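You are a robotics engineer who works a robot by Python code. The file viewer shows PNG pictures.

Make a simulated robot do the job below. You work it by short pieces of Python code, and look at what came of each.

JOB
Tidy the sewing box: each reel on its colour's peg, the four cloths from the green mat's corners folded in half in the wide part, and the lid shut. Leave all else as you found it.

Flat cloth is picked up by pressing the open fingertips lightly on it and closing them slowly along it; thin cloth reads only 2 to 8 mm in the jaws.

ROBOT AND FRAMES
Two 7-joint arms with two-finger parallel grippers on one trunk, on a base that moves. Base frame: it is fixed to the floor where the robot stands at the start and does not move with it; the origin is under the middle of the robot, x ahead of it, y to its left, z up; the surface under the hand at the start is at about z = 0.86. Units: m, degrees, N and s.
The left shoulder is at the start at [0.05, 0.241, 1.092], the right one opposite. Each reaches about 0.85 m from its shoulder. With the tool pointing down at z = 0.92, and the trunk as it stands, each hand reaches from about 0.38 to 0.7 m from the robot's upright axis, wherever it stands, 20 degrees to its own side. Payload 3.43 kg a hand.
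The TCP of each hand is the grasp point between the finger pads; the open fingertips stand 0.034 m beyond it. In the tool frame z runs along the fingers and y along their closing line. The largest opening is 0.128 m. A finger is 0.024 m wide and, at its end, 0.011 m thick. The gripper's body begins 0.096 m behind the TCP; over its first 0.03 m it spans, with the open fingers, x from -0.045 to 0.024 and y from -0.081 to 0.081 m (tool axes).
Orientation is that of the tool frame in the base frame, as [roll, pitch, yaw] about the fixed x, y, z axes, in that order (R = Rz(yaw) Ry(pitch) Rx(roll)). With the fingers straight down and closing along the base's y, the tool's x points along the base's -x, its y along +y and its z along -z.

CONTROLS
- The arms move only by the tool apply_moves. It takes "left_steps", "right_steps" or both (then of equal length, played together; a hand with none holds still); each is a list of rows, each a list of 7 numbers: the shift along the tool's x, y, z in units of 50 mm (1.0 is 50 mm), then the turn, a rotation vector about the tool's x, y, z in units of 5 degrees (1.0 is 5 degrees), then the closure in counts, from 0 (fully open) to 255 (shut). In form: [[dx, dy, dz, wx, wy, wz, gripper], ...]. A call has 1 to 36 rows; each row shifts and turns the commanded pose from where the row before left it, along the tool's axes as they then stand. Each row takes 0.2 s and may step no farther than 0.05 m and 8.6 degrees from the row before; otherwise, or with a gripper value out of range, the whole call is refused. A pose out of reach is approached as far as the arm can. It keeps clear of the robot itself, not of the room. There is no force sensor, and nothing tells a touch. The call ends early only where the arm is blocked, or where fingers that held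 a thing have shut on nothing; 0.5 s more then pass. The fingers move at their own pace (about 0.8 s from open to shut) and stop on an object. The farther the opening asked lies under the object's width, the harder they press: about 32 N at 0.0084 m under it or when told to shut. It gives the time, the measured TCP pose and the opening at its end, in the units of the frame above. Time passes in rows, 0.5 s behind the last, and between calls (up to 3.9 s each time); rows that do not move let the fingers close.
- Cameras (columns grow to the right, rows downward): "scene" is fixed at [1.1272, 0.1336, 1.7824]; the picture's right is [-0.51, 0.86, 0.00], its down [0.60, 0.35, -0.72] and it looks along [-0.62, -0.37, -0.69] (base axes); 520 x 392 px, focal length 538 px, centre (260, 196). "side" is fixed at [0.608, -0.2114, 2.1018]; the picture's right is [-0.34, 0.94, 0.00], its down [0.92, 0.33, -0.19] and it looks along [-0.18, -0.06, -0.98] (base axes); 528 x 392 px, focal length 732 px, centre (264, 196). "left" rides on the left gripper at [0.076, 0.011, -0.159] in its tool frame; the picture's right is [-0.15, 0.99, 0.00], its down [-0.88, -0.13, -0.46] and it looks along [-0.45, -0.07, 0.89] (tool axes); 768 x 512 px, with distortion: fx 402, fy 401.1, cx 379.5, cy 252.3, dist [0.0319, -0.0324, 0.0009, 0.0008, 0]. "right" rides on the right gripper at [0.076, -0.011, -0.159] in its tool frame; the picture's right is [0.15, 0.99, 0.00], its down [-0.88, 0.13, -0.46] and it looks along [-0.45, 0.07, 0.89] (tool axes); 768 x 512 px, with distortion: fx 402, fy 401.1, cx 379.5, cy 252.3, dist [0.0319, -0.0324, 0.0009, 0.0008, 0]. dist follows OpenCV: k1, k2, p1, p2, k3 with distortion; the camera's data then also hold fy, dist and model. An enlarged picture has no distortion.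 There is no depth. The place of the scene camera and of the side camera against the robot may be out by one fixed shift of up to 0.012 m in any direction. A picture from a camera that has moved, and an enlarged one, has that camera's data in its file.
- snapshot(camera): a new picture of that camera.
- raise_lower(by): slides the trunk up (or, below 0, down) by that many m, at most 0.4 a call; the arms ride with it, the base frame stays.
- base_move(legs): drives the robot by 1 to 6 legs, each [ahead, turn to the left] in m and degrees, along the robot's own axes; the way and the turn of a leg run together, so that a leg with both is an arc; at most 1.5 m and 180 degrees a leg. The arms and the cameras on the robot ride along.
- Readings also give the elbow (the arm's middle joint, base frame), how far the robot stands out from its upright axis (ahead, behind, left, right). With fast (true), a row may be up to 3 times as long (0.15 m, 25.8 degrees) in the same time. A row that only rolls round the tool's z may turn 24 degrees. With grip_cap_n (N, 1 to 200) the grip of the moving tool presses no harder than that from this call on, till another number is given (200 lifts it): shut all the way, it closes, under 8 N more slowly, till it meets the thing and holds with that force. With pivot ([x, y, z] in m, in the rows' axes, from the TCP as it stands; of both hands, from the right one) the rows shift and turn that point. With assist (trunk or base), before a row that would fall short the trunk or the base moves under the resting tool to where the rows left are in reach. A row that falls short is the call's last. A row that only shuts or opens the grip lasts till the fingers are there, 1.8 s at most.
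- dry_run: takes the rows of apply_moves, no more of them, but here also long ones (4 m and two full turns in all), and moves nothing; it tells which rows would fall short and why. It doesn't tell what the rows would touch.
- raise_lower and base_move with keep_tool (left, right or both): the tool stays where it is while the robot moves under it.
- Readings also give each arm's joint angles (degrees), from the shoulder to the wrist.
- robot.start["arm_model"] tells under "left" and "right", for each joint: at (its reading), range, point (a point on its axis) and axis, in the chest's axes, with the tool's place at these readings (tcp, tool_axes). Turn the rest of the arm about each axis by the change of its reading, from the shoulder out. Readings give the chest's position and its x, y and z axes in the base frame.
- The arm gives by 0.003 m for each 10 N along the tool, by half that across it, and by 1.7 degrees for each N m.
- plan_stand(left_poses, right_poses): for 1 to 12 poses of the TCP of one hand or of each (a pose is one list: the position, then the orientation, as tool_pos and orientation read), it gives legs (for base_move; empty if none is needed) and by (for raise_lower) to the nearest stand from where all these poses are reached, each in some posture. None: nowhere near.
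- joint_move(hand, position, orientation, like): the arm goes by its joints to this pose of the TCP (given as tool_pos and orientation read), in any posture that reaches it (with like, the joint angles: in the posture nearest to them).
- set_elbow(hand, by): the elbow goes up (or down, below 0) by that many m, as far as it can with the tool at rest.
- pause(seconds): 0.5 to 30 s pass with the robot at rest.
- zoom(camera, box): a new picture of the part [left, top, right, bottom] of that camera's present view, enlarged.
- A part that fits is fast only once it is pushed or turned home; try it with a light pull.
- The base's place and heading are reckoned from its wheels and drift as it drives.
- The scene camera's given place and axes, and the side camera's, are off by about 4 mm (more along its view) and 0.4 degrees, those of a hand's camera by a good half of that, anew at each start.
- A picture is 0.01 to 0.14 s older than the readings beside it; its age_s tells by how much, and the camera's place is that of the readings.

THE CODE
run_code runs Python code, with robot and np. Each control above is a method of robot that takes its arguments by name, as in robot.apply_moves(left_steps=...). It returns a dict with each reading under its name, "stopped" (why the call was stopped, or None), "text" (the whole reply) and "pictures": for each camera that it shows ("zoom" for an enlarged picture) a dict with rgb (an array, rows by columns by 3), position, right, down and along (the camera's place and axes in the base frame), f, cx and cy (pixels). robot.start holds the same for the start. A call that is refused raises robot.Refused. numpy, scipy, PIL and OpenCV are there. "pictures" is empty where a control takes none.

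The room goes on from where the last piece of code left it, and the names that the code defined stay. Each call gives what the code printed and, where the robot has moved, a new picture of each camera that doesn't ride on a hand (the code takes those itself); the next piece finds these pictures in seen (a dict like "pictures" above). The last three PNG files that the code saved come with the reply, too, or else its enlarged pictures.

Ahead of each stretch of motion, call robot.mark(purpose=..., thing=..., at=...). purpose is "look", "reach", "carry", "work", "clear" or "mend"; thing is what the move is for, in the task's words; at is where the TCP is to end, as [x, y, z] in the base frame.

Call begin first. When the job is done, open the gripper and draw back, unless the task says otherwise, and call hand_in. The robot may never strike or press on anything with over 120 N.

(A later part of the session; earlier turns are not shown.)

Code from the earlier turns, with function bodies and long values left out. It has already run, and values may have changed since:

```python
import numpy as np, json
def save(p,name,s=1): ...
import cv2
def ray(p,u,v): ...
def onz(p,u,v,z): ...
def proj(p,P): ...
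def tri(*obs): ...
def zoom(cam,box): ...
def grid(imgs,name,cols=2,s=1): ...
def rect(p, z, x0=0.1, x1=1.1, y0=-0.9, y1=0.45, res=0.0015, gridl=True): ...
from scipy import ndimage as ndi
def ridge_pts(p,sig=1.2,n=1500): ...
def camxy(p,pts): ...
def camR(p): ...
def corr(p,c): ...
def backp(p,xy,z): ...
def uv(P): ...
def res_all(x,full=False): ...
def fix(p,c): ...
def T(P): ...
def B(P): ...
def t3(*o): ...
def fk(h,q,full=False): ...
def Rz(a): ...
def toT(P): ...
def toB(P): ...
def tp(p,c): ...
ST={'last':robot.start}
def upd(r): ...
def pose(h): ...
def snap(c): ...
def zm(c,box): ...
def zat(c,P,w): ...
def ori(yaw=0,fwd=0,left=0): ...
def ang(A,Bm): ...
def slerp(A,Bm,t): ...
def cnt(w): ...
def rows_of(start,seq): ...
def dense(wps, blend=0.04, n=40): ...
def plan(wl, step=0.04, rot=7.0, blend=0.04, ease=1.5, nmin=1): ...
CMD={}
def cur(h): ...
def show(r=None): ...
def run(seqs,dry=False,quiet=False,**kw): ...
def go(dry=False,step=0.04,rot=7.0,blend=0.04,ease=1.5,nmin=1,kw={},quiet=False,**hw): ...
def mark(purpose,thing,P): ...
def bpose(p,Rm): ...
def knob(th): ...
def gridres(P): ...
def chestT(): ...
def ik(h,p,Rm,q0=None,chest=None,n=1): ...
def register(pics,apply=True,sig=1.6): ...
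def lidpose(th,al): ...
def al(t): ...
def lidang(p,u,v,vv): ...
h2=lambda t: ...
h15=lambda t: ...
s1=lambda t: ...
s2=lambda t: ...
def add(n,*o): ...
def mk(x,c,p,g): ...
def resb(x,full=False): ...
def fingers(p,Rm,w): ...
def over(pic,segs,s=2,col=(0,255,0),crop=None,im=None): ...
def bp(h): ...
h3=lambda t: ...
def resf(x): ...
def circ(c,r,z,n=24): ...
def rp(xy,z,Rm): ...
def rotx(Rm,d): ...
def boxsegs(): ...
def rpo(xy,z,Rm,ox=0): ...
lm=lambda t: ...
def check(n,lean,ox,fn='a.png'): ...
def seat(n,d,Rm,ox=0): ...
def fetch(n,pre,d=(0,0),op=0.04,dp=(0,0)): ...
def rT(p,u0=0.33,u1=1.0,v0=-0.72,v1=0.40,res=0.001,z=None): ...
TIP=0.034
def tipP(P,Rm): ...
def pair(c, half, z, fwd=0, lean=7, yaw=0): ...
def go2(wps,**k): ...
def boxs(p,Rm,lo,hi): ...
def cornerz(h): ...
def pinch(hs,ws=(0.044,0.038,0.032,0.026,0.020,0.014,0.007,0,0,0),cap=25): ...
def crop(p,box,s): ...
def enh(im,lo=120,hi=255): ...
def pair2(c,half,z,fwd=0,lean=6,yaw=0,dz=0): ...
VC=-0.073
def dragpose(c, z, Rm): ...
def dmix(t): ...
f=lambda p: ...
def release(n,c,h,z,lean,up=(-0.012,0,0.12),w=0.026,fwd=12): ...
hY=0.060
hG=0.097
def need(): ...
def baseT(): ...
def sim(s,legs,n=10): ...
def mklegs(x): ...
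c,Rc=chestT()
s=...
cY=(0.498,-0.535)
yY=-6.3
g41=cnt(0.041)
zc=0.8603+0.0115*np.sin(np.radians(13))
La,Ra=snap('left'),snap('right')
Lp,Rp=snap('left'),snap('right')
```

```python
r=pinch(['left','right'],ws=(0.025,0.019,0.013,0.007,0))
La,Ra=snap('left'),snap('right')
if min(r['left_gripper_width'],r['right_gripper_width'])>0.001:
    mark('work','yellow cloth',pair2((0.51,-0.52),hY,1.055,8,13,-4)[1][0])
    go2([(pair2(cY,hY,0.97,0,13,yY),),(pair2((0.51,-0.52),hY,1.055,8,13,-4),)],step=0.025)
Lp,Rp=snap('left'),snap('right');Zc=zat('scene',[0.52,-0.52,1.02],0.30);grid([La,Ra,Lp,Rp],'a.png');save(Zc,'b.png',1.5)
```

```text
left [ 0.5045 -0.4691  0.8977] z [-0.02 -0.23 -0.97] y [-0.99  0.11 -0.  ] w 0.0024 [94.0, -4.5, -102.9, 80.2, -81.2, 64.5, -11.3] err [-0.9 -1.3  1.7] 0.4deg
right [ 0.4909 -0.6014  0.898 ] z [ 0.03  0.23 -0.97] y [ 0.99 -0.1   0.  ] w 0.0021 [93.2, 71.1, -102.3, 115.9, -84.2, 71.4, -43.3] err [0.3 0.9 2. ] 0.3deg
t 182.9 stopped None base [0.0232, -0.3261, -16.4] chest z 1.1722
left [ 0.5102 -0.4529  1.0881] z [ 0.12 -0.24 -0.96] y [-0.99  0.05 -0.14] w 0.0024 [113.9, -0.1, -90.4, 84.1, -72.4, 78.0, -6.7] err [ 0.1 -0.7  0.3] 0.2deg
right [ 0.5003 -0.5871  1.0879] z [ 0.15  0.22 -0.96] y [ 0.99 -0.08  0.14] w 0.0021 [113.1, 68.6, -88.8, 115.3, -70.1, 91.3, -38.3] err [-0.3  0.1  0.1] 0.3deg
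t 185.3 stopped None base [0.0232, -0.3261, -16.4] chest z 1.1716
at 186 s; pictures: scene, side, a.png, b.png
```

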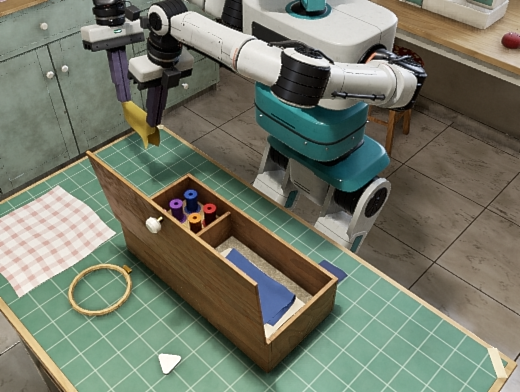

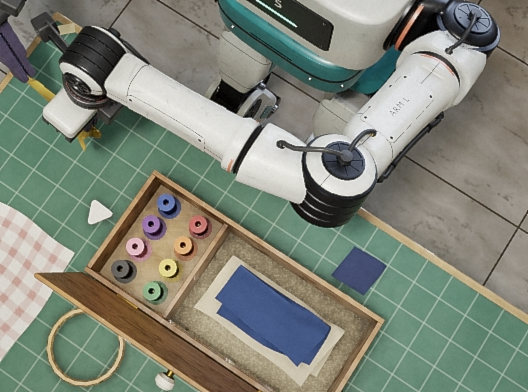

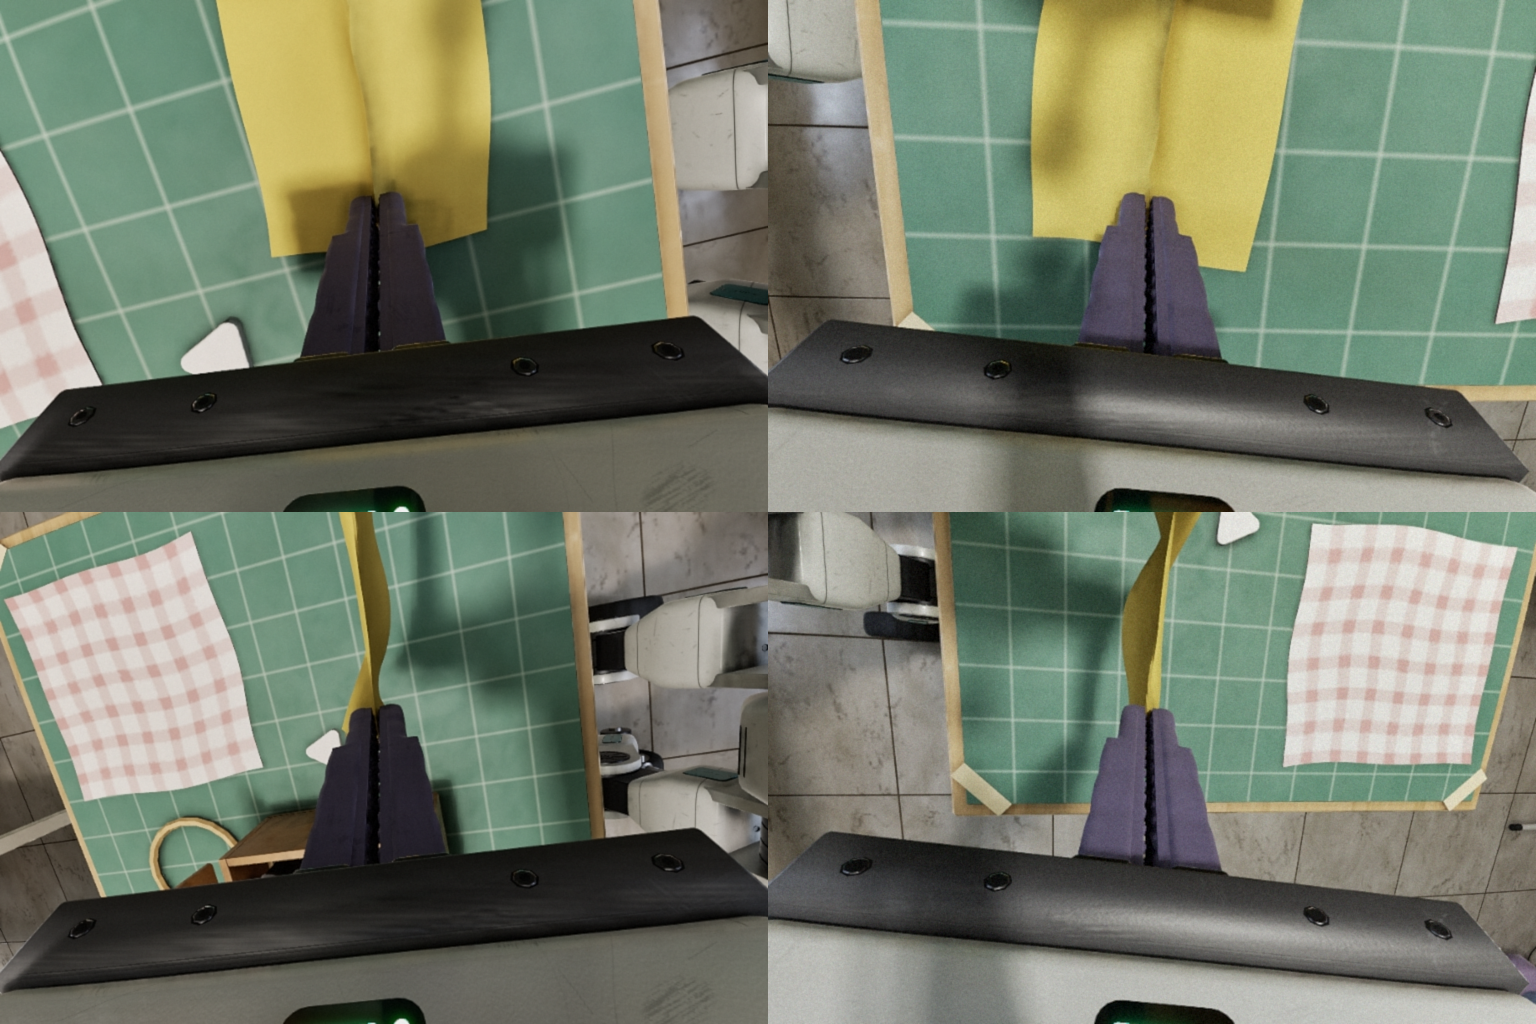

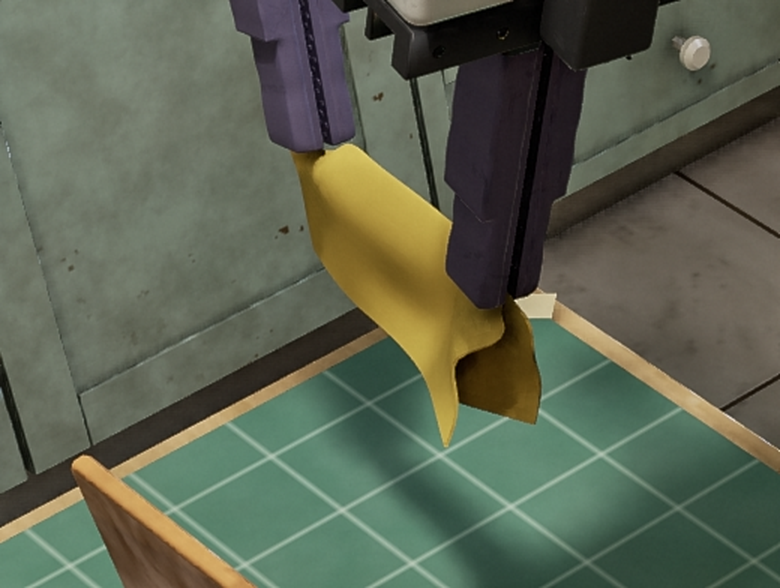

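```python
Zd_=zat('side',[0.52,-0.51,1.02],0.26);Zs_2=zat('scene',[0.52,-0.52,1.02],0.18)
grid([Zd_,Zs_2],'a.png',s=1.6)
for h in('left','right'): p,Rm=pose(h);print(h,(p+TIP*Rm[:,2]).round(3))
```

```text
left [ 0.514 -0.461  1.055]
right [ 0.505 -0.58   1.055]
at 187 s; pictures: a.png
```

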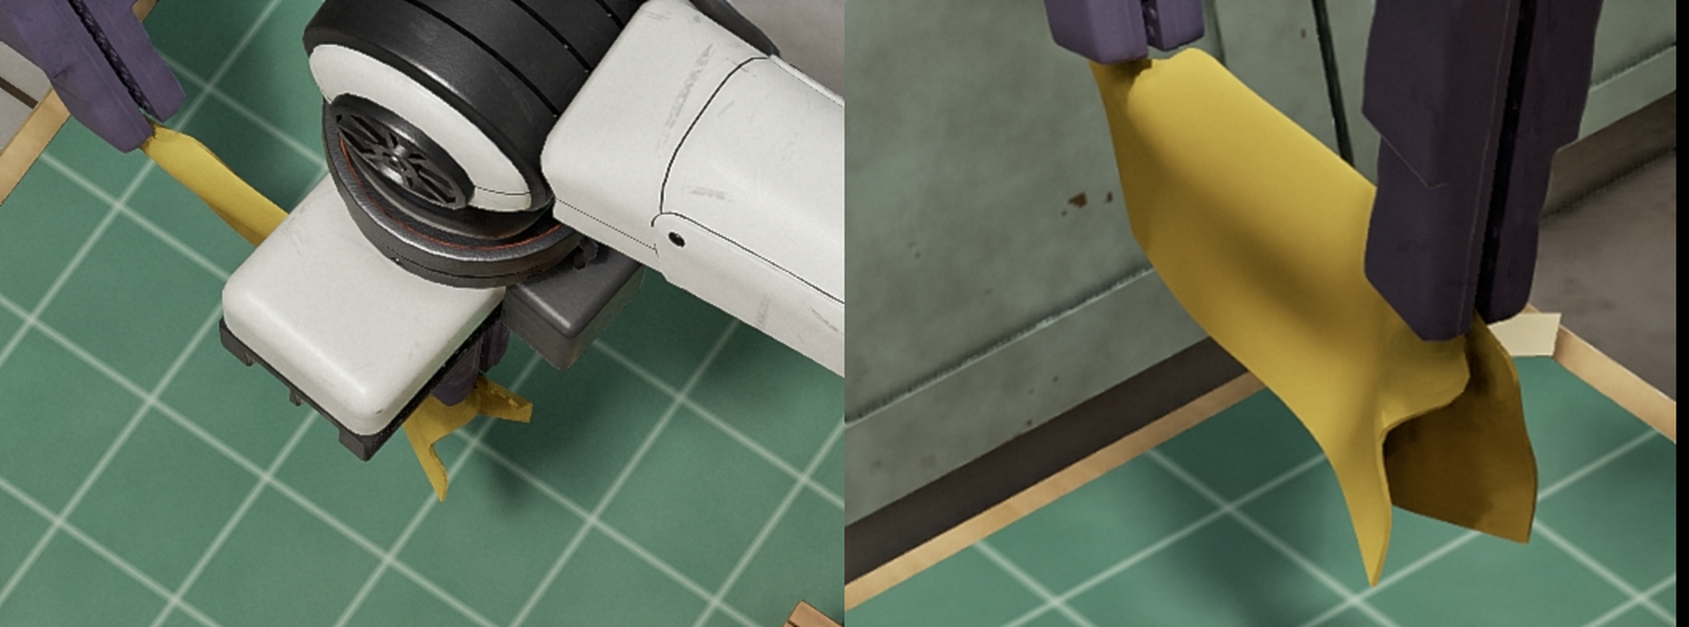

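```python
h16=lambda t:((t[0]+.5)/1.6-.5,(t[1]+.5)/1.6-.5)
print(tri((Zs_2,*h16((1374-845,585))),(Zd_,*h16((443,501)))))
print(tri((Zs_2,*h16((1529-845,543))),(Zd_,*h16((531,421)))),tri((Zs_2,*h16((1529-845,543))),(Zd_,*h16((531,405)))))
w=[(pair2((0.56,-0.33),hY,1.075,14,13,0),),(pair2((0.61,VC-0.02),hY,1.065,18,13),),(pair2((0.64,VC),hY,1.02,20,13),),(pair2((0.648,VC),hY,0.965,20,13),)]
r=go2(w+[(pair2((0.566,VC),hY,0.905,12,13),)],dry=True,blend=0.02)
```

```text
(array([ 0.54472396, -0.45396671,  0.99926932]), [0.0, 0.0])
(array([ 0.50945747, -0.4489099 ,  0.99298892]), [0.0, 0.0]) (array([ 0.50529668, -0.45416399,  0.98765278]), [0.0007, 0.0007])
18 rows; every row is in reach
at 187 s; pictures: scene, side
```

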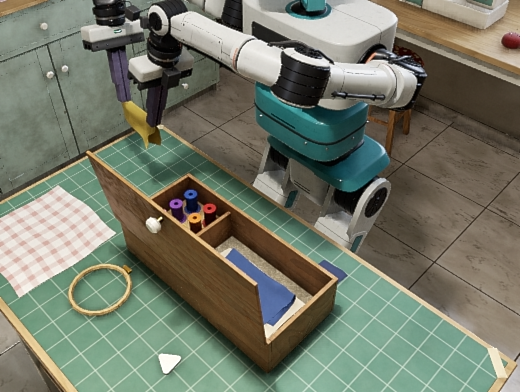

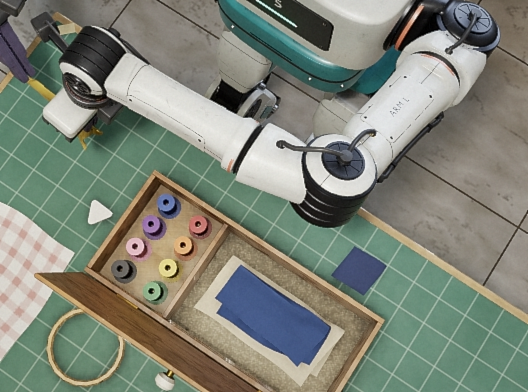

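```python
mark('carry','yellow cloth',pair2((0.568,VC),hY,0.901,12,13)[1][0])
w[-1]=(pair2((0.642,VC),hY,0.962,20,13),)
go2(w,blend=0.02,step=0.028,ease=3,quiet=True)
r=ST['last'];print(r['left_gripper_width'],r['right_gripper_width'],r['stopped'])
La,Ra=snap('left'),snap('right')
if not r['stopped'] and min(r['left_gripper_width'],r['right_gripper_width'])>0.001:
    w=[(pair2((0.628,VC),hY,0.941,20,13),),(pair2((0.598,VC),hY,0.919,17,13),),(pair2((0.568,VC),hY,0.901,12,13),)]
    go2(w,blend=0.015,step=0.013,ease=1.5)
Lp,Rp=snap('left'),snap('right');Zc=zat('side',[0.6,-0.07,0.92],0.40);grid([La,Ra,Lp,Rp],'a.png');save(Zc,'b.png',1.5)
```

```text
0.0024 0.0021 None
left [ 0.5608 -0.0047  0.9334] z [ 0.21 -0.22 -0.95] y [-0.98 -0.02 -0.21] w 0.0024 [97.0, 75.8, -100.6, 113.6, -87.6, 68.1, -50.9] err [-0.2  0.7  0. ] 0.2deg
right [ 0.5601 -0.1395  0.9341] z [ 0.21  0.23 -0.95] y [ 0.98 -0.03  0.21] w 0.0021 [98.3, -11.2, -102.2, 74.1, -89.2, 64.4, -5.0] err [-0.9  1.1  0.7] 0.4deg
t 193.9 stopped None base [0.0232, -0.326, -16.4] chest z 1.1722
at 194 s; pictures: scene, side, a.png, b.png
```

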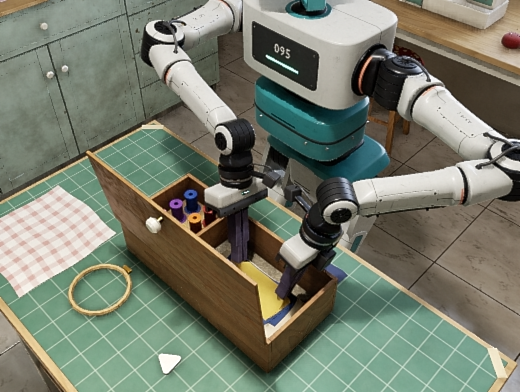

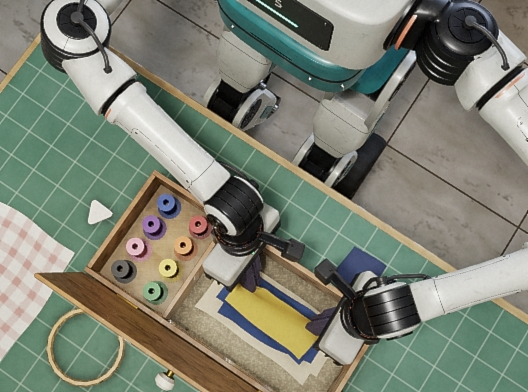

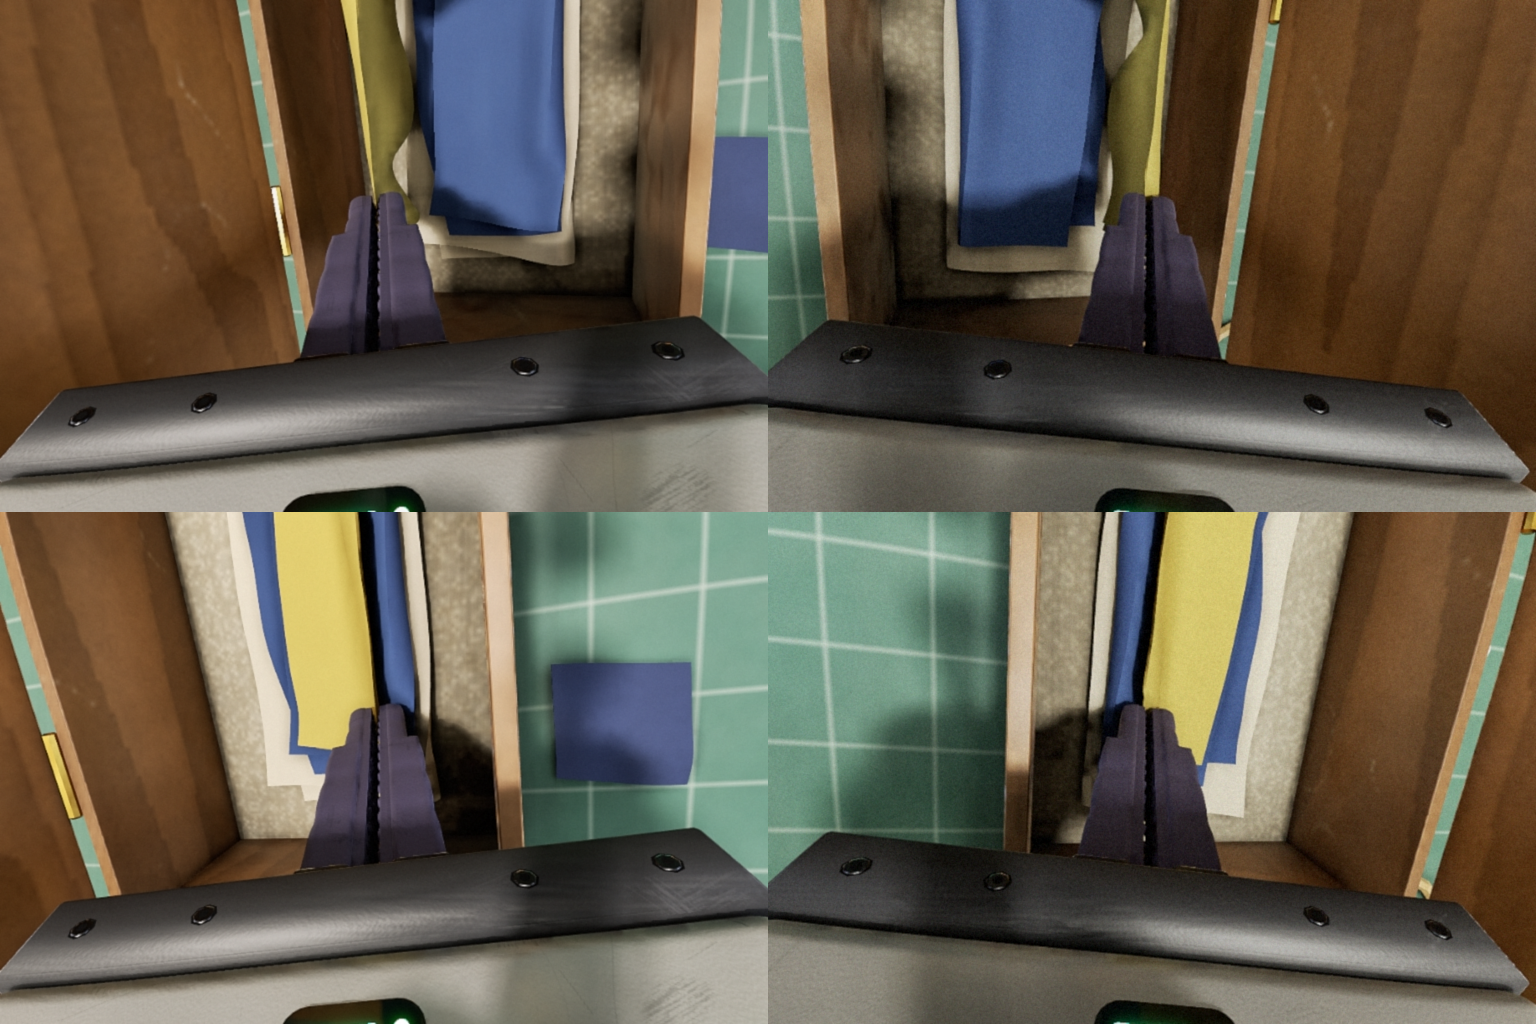

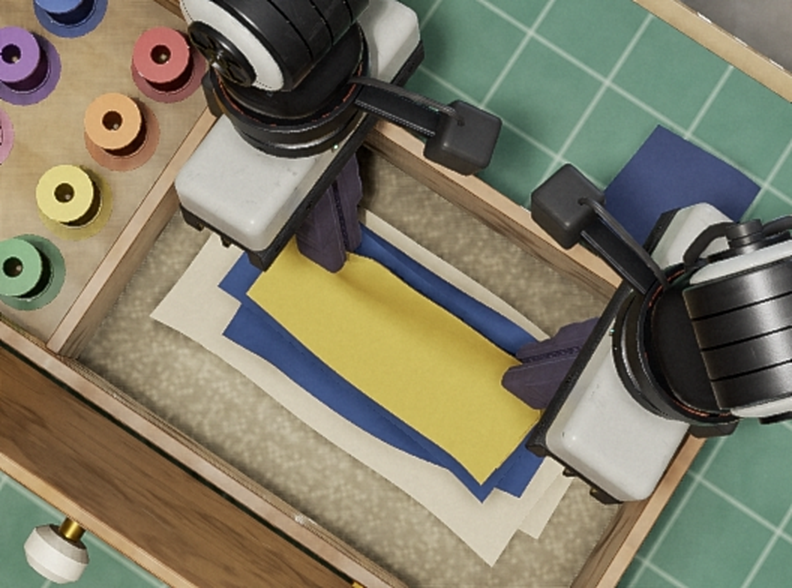

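```python
release('yellow cloth',(0.568,VC),hY,0.901,13,up=(-0.014,0,0.115))
Lp,Rp=snap('left'),snap('right');Zc=zat('side',[0.6,-0.07,0.92],0.30);grid([Lp,Rp],'a.png')
Zs=zat('scene',[0.58,-0.03,0.89],0.17)
grid([rT(Zc,0.49,0.71,-0.24,0.09,0.0004,0.885),cv2.resize(Zs['rgb'],None,fx=1.4,fy=1.4)],'b.png')
```

```text
left [ 0.5463 -0.0057  1.0493] z [ 0.21 -0.22 -0.95] y [-0.98 -0.02 -0.21] w 0.0262 [111.4, 75.7, -94.7, 113.6, -76.8, 84.9, -49.0] err [-0.7 -0.3  0.9] 0.2deg
right [ 0.5464 -0.1408  1.0493] z [ 0.2   0.22 -0.95] y [ 0.98 -0.03  0.2 ] w 0.0262 [108.8, -10.1, -92.2, 73.6, -80.7, 75.6, -7.3] err [-0.6 -0.2  0.9] 0.3deg
t 201.2 stopped None base [0.0232, -0.3261, -16.4] chest z 1.1714
at 201 s; pictures: scene, side, a.png, b.png
```

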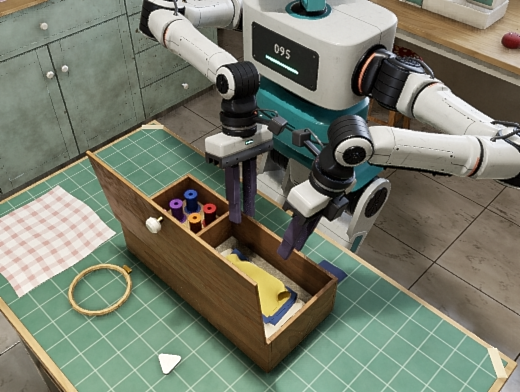

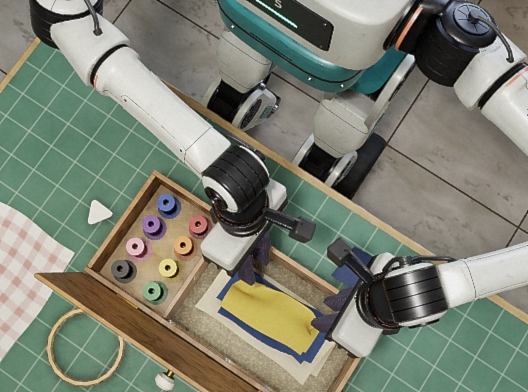

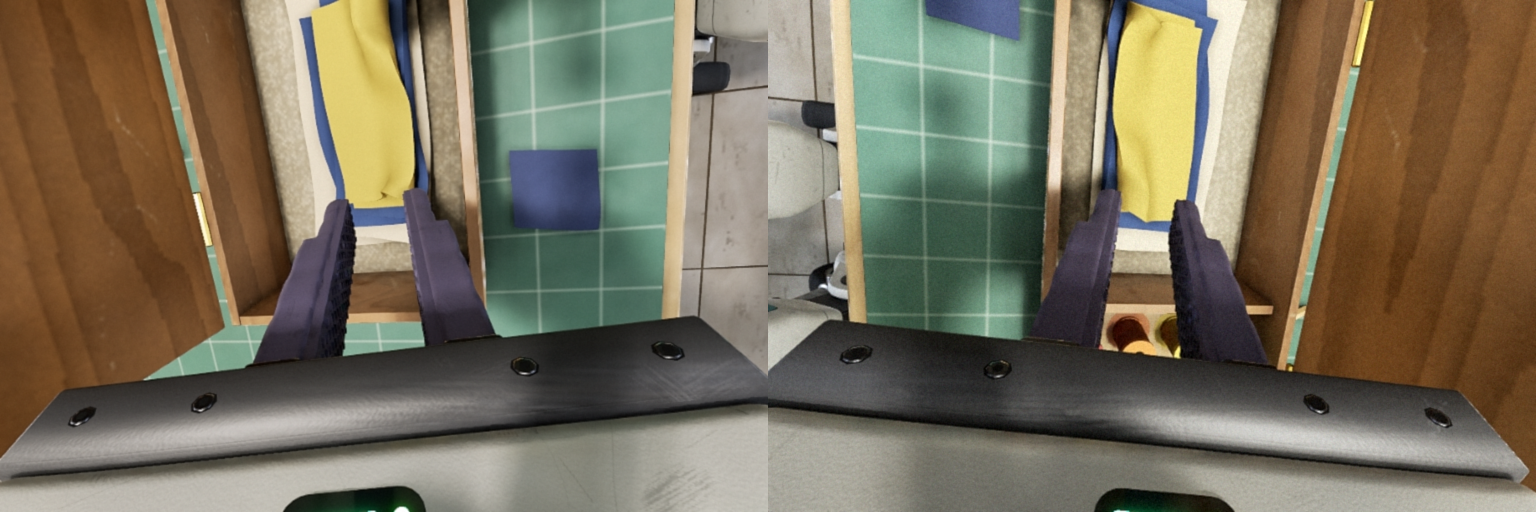

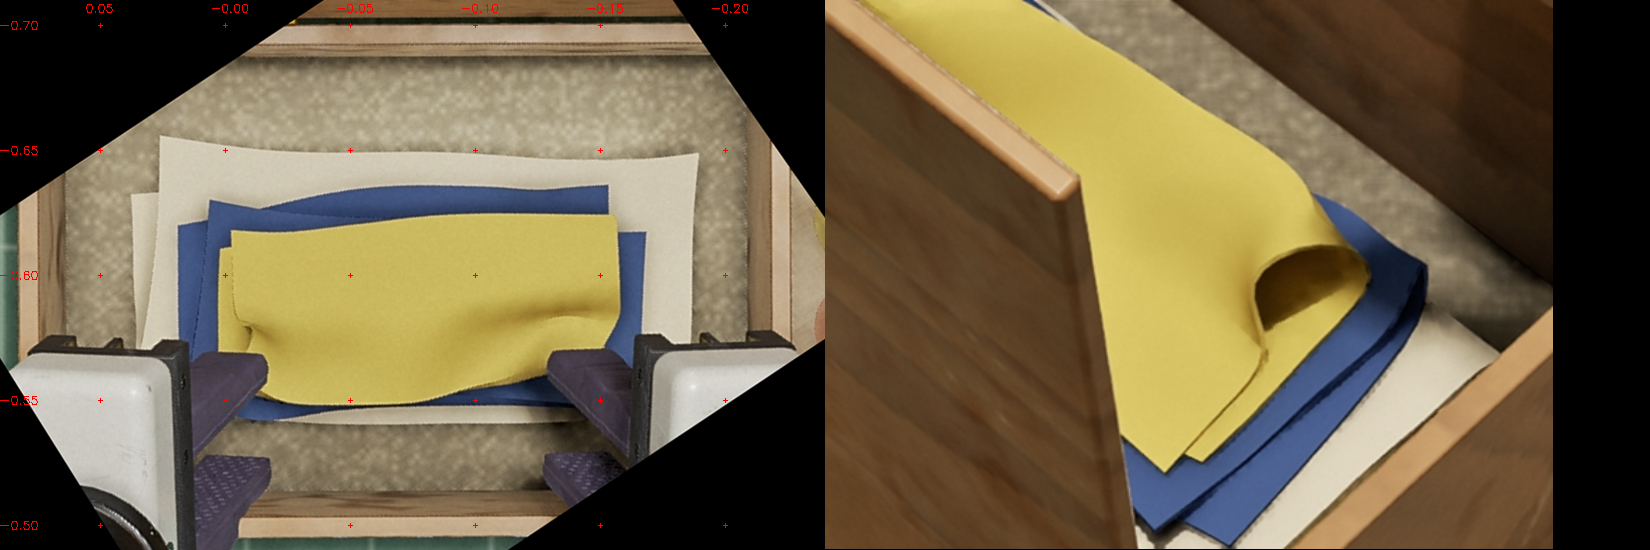

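```python
g1=np.array([0.714,-0.53,0]);Rg1=Rz(np.radians(2))@ori(0,15);gO=cnt(0.126)
mark('reach','checked cloth',dragpose(g1,0.861,Rg1)[0])
l0_=cur('left');Lw=(np.array([0.56,-0.27,1.055]),ori(90,8,-10),cnt(0.061))
lm=lambda t:(l0_[0]*(1-t)+Lw[0]*t,slerp(l0_[1],Lw[1],t),Lw[2])
wr=[(np.array([0.56,-0.40,1.06]),ori(-50,12,6),cnt(0.08)),(np.array([0.65,-0.525,0.99]),ori(-8,15),gO),(*dragpose(g1,0.90,Rg1),gO),(*dragpose(g1,0.868,Rg1),gO)]
wl=[lm(0.7),lm(0.97),lm(1),lm(1)]
r=go(left=wl,right=wr,dry=True)
if 'short' not in r['text']:
    go(left=wl,right=wr,ease=2.0,quiet=True)
    go(right=[dragpose(g1,0.8605,Rg1)],step=0.005);print(cornerz('right'))
    Lp,Rp=snap('left'),snap('right');grid([Lp,Rp],'a.png')
    Zc=zat('side',[0.6,-0.07,0.90],0.26);save(Zc,'b.png',2)
```

```text
17 rows; every row is in reach
left [ 0.5591 -0.2704  1.0553] z [ 0.14 -0.17 -0.98] y [-0.99 -0.01 -0.14] w 0.0595 [110.2, 29.0, -93.5, 102.5, -76.9, 80.8, -14.3] err [-0.9 -0.4  0.3] 0.3deg
right [ 0.7046 -0.5306  0.8978] z [ 0.26  0.01 -0.97] y [-0.03  1.    0.  ] w 0.126 [92.2, 33.4, -101.9, 77.6, -95.9, 68.7, -137.5] err [-0.6 -0.3  1.5] 0.3deg
t 206.3 stopped None base [0.0232, -0.3261, -16.4] chest z 1.1706
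[0.8619, 0.8621]
at 206 s; pictures: scene, side, a.png, b.png
```

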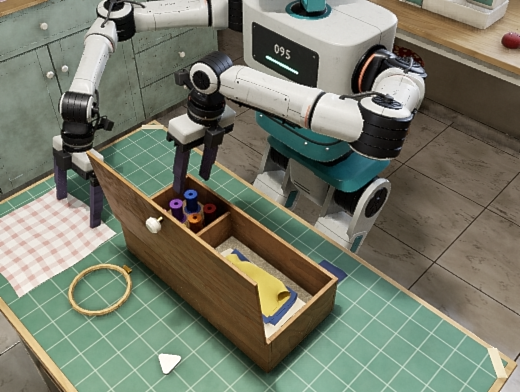

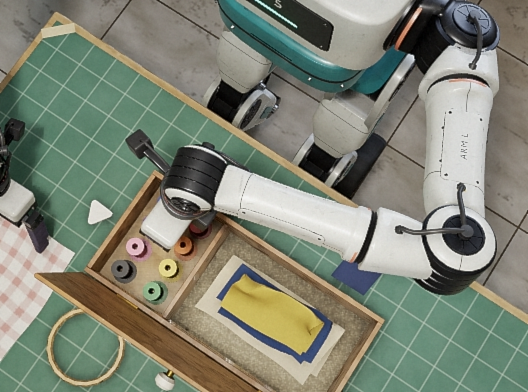

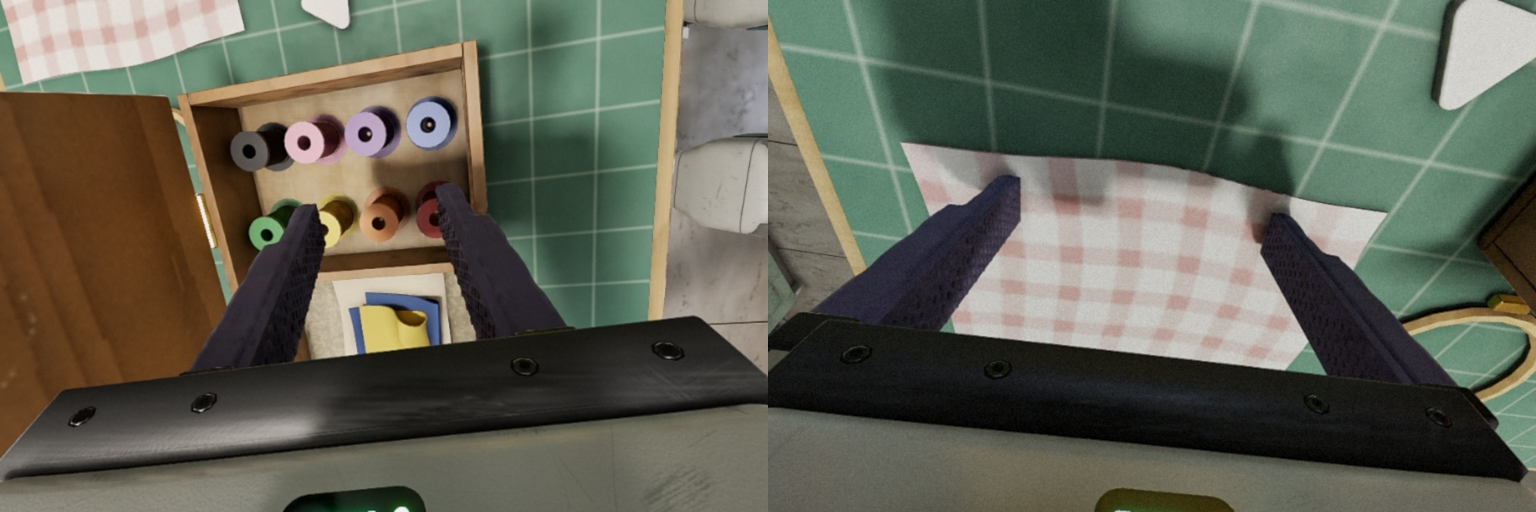

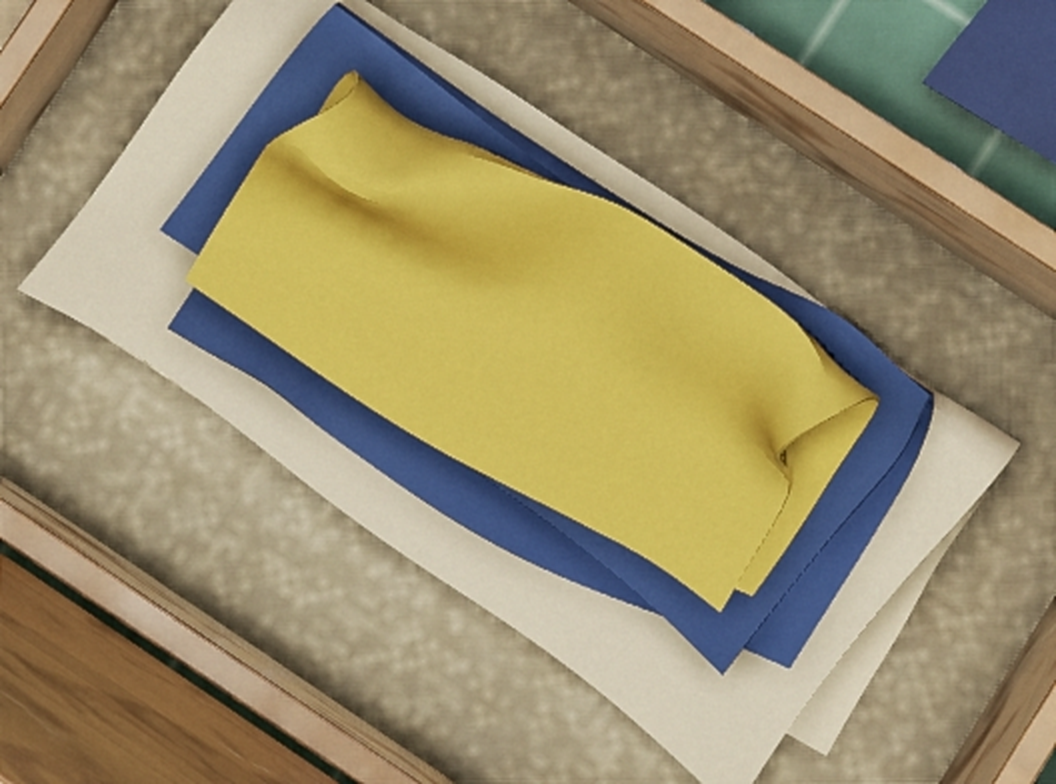

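```python
Zl=zm('left',[325,270,455,356]);save(Zl,'a.png',1.5)
sdz=Zc
```

```text
at 206 s; pictures: a.png
```

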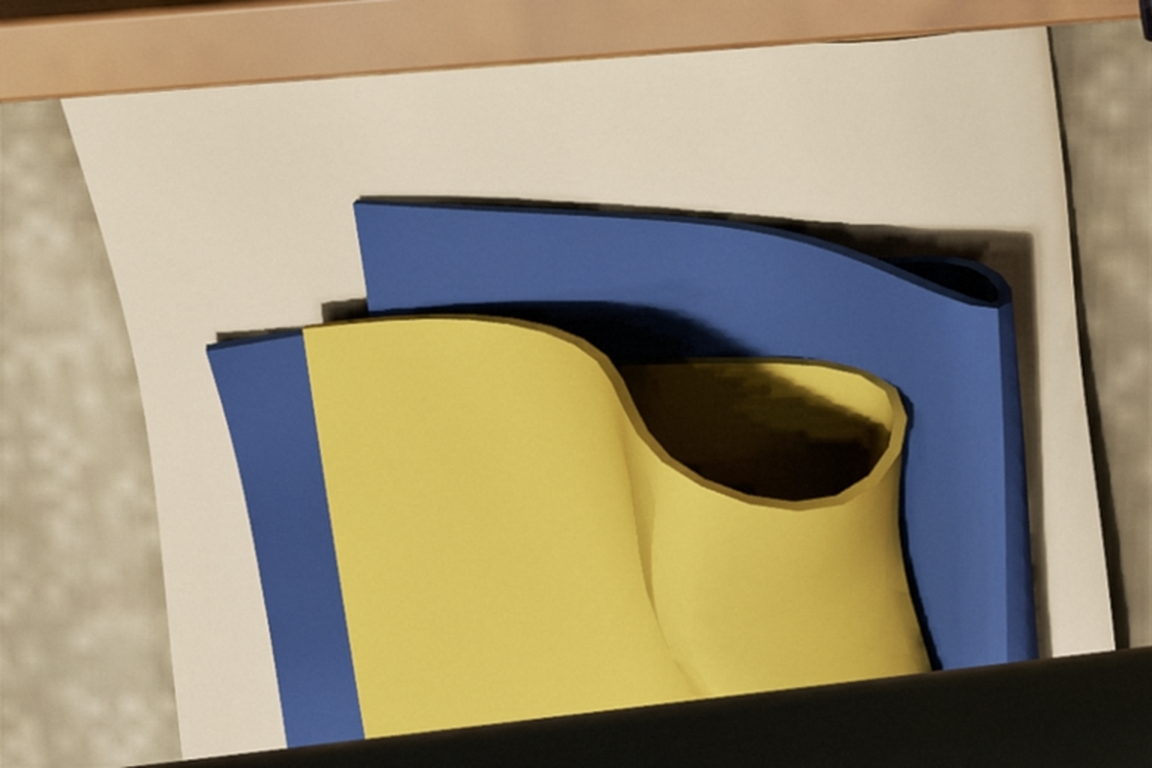

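```python
def onv(p,u,v,vv):
    o,d=ray(p,u,v);return o+d*(vv-o[1])/d[1]
print('hem R',tri((Zl,*h15((303,328))),(sdz,*h2((188,279)))))
print('crease R',tri((Zl,*h15((905,420))),(sdz,*h2((357,73)))))
print('valley R',tri((Zl,*h15((610,365))),(sdz,*h2((268,145)))))
for vv in(-0.146,-0.15): print('loop top',onv(Zl,*h15((800,507)),vv).round(3),'low layer',onv(Zl,*h15((760,360)),vv-0.004).round(3))
Zs=zat('scene',[0.58,-0.03,0.89],0.17);k=1.4
hs=lambda t:((t[0]-825+.5)/k-.5,(t[1]+.5)/k-.5)
print('hem L',tri((Zs,*hs((1166,472))),(sdz,*h2((722,611)))),'low hem L',tri((Zs,*hs((1202,462))),(sdz,*h2((753,597)))))
print('crease L',tri((Zs,*hs((1369,268))),(sdz,*h2((878,401)))))
print('loop top L',onv(Zs,*hs((1290,250)),-0.012).round(3))
im=rect(sdz,0.89,0.52,0.66,-0.19,0.03,0.0005,False).astype(int);m=(im[...,0]>im[...,2]+45)&(im[...,1]>im[...,2]+45)
m=ndi.binary_fill_holes(ndi.binary_opening(m,iterations=2));print('area ratio',m.sum()*0.0005**2/0.16**2)
```

```text
hem R (array([ 0.62403096, -0.15640604,  0.87613745]), [0.0006, 0.0006])
crease R (array([ 0.55871991, -0.14880204,  0.8893677 ]), [0.0001, 0.0001])
valley R (array([ 0.58691724, -0.15750509,  0.89193662]), [0.0014, 0.0014])
loop top [ 0.569 -0.146  0.902] low layer [ 0.575 -0.15   0.876]
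loop top [ 0.568 -0.15   0.909] low layer [ 0.574 -0.154  0.884]
hem L (array([ 0.61772465, -0.00174928,  0.87994868]), [0.0002, 0.0002]) low hem L (array([0.61071791, 0.00269372, 0.88103701]), [0.0001, 0.0001])
crease L (array([0.55496323, 0.00178543, 0.89809945]), [0.0001, 0.0001])
loop top L [ 0.567 -0.012  0.903]
area ratio 0.41826171874999996
at 206 s; pictures: 299_zoom.png
```

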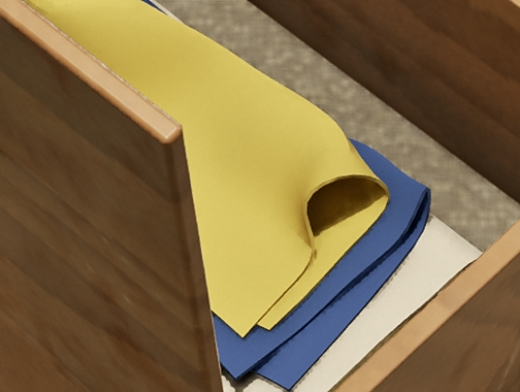

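```python
g2=np.array([0.678,-0.574,0]);g3=np.array([0.64,-0.577,0]);g4=np.array([0.452,-0.576,0])
Rg2=Rz(np.radians(0))@ori(0,14);Rg4=Rz(np.radians(0))@ori(0,9)
mark('work','checked cloth',dragpose(g4,0.861,Rg4)[0])
go(right=[dragpose(g2,0.8605,Rg2),dragpose(g3,0.8605,Rg2)],step=0.015,blend=0.015,quiet=True);print(cornerz('right'))
Rp=snap('right');Zg=zat('scene',[0.72,-0.54,0.86],0.45);grid([Rp,rT(Zg,0.55,0.95,-0.74,-0.36,0.0008)],'a.png')
```

```text
[0.862, 0.862]
at 208 s; pictures: scene, side, a.png
```

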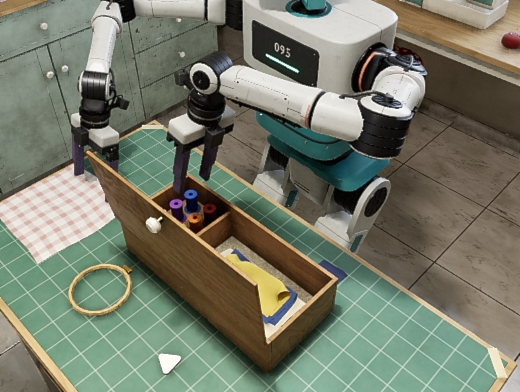

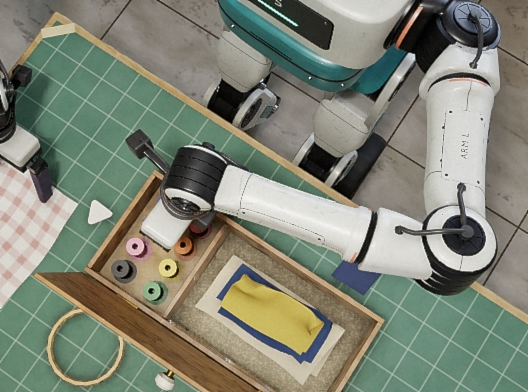

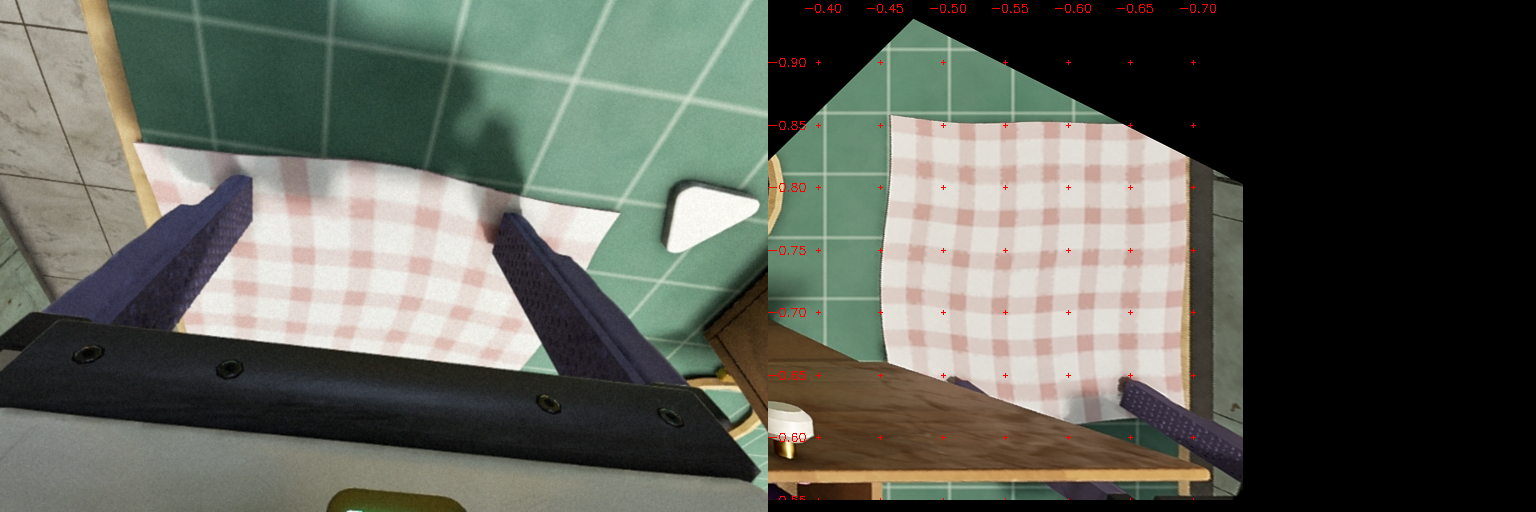

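```python
go(right=[dragpose(g4,0.8605,Rg4)],step=0.025,quiet=True);print(cornerz('right'))
cG=(0.546,-0.574);g61=cnt(0.062);LG=4
p_,R_=cur('right')[:2];l0_=cur('left')
b=pair2(cG,hG,0.93,0,LG)
mark('reach','checked cloth',pair2(cG,hG,0.862,0,LG)[1][0])
wr=[(p_+[0,0,0.03],R_,gO),(np.array([0.52,-0.665,0.975]),ori(-70,3,3),g61),(*pair2(cG,hG,0.94,0,LG)[1],g61),(*b[1],g61)]
wl=[(l0_[0]+[0,-0.005,0],l0_[1],g61),(np.array([0.55,-0.42,1.04]),ori(90,3,-6),g61),(*pair2(cG,hG,0.975,0,LG)[0],g61),(*b[0],g61)]
r=go(left=wl,right=wr,dry=True,blend=0.025)
if 'short' not in r['text']:
    go(left=wl,right=wr,blend=0.025)
    Lp,Rp=snap('left'),snap('right');grid([Lp,Rp],'a.png')
    grid([rT(p,0.39,0.70,-0.73,-0.39,0.0005) for p in(Lp,Rp)],'b.png')
```

```text
[0.8619, 0.8619]
16 rows; every row is in reach
left [ 0.5454 -0.4748  0.9633] z [ 0.   -0.07 -1.  ] y [-1.   -0.01  0.  ] w 0.0623 [100.0, -14.2, -99.1, 60.6, -74.9, 81.2, -14.4] err [-0.6 -0.1 -0.6] 0.4deg
right [ 0.5451 -0.6739  0.9645] z [ 0.    0.07 -1.  ] y [ 1. -0.  0.] w 0.0626 [103.3, 65.6, -101.9, 99.8, -81.3, 87.3, -58.5] err [-0.9 -0.6  0.6] 0.2deg
t 213.9 stopped None base [0.0232, -0.326, -16.4] chest z 1.1721
at 214 s; pictures: scene, side, a.png, b.png
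```

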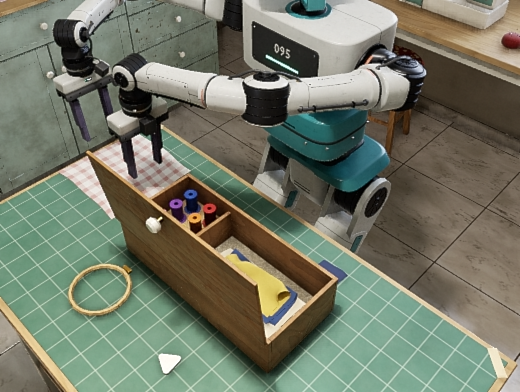

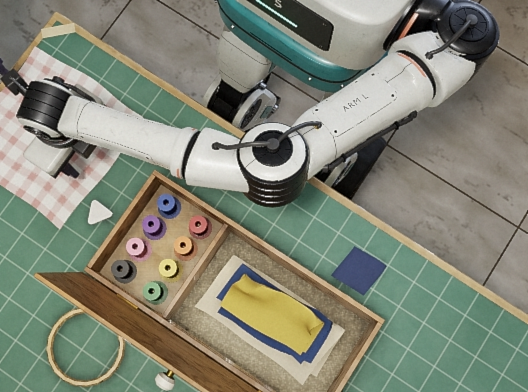

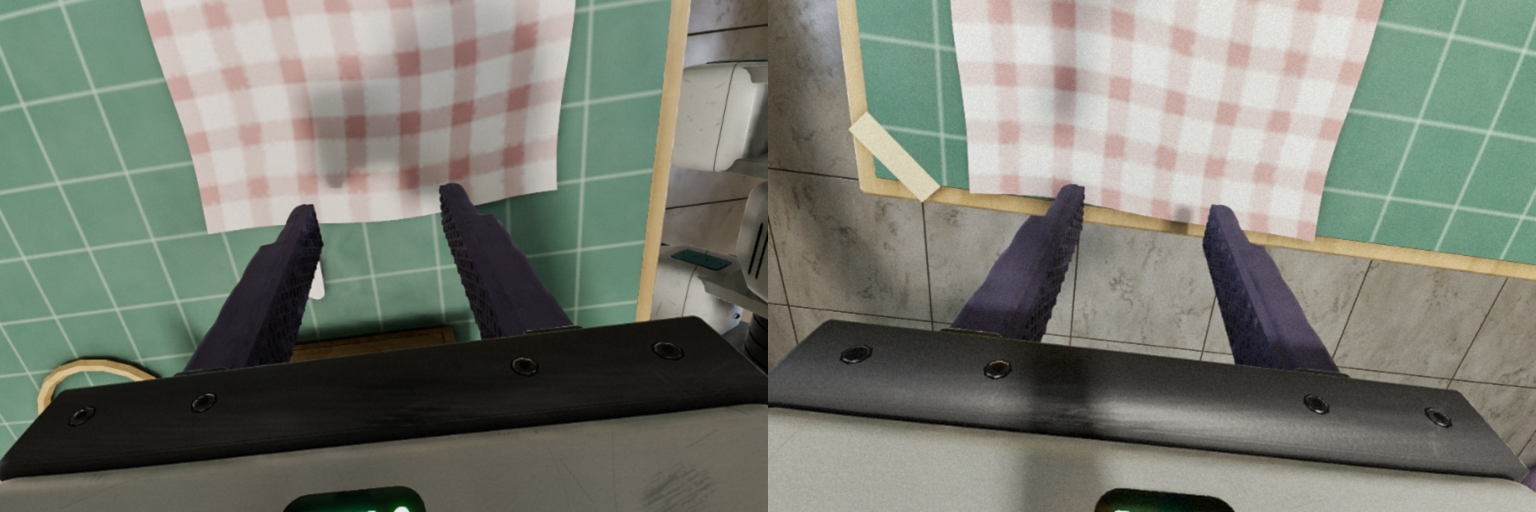

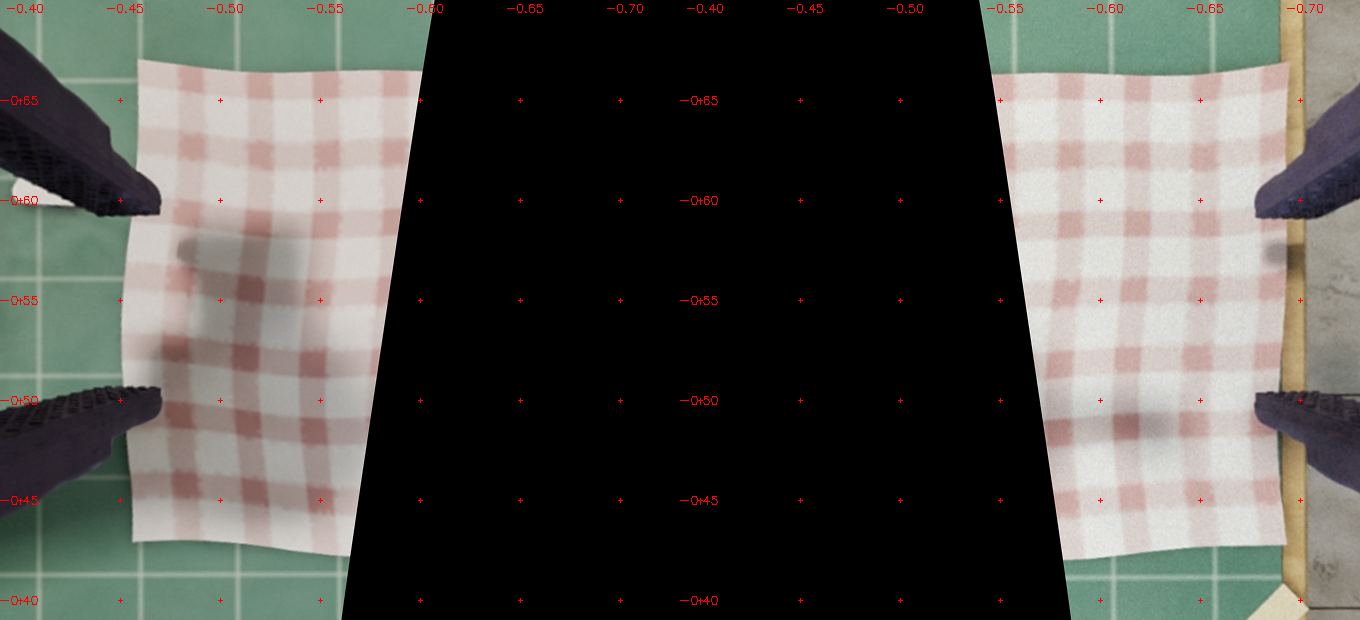

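```python
cG=(0.5482,-0.572);yG=-0.6;zc=0.8603+0.0115*np.sin(np.radians(LG))
go2([(pair2(cG,hG,0.869,0,LG,yG),g61)],step=0.025,quiet=True)
go2([(pair2(cG,hG,zc,0,LG,yG),g61)],step=0.005);print(cornerz('left'),cornerz('right'))
La,Ra=snap('left'),snap('right')
mark('work','checked cloth',cur('right')[0])
pinch(['left','right'],ws=(0.057,0.051,0.045))
Lp,Rp=snap('left'),snap('right');grid([La,Ra,Lp,Rp],'a.png')
```

```text
left [ 0.5489 -0.4729  0.8964] z [-0.   -0.07 -1.  ] y [-1.    0.01  0.  ] w 0.0623 [93.3, -14.8, -103.6, 59.5, -78.7, 75.6, -15.9] err [-0.3 -0.3  1.4] 0.2deg
right [ 0.5462 -0.6719  0.8967] z [-0.    0.07 -1.  ] y [ 1.   -0.01 -0.  ] w 0.0616 [95.3, 64.8, -104.1, 99.1, -85.6, 78.5, -58.2] err [-1.  -0.6  1.7] 0.2deg
t 216.8 stopped None base [0.0232, -0.3261, -16.4] chest z 1.1721
[0.8617, 0.8617] [0.8621, 0.8619]
left [ 0.5486 -0.4731  0.8964] z [-0.   -0.07 -1.  ] y [-1.    0.01  0.  ] w 0.0448 [93.3, -14.9, -103.6, 59.5, -78.7, 75.6, -15.9] err [-0.7 -0.5  1.4] 0.2deg
right [ 0.5461 -0.672   0.8967] z [ 0.    0.07 -1.  ] y [ 1.   -0.01 -0.  ] w 0.0448 [95.3, 64.9, -104.1, 99.4, -85.9, 78.5, -58.0] err [-1.1 -0.7  1.7] 0.1deg
t 218.4 stopped None base [0.0232, -0.3261, -16.4] chest z 1.1721
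at 218 s; pictures: scene, side, a.png
```

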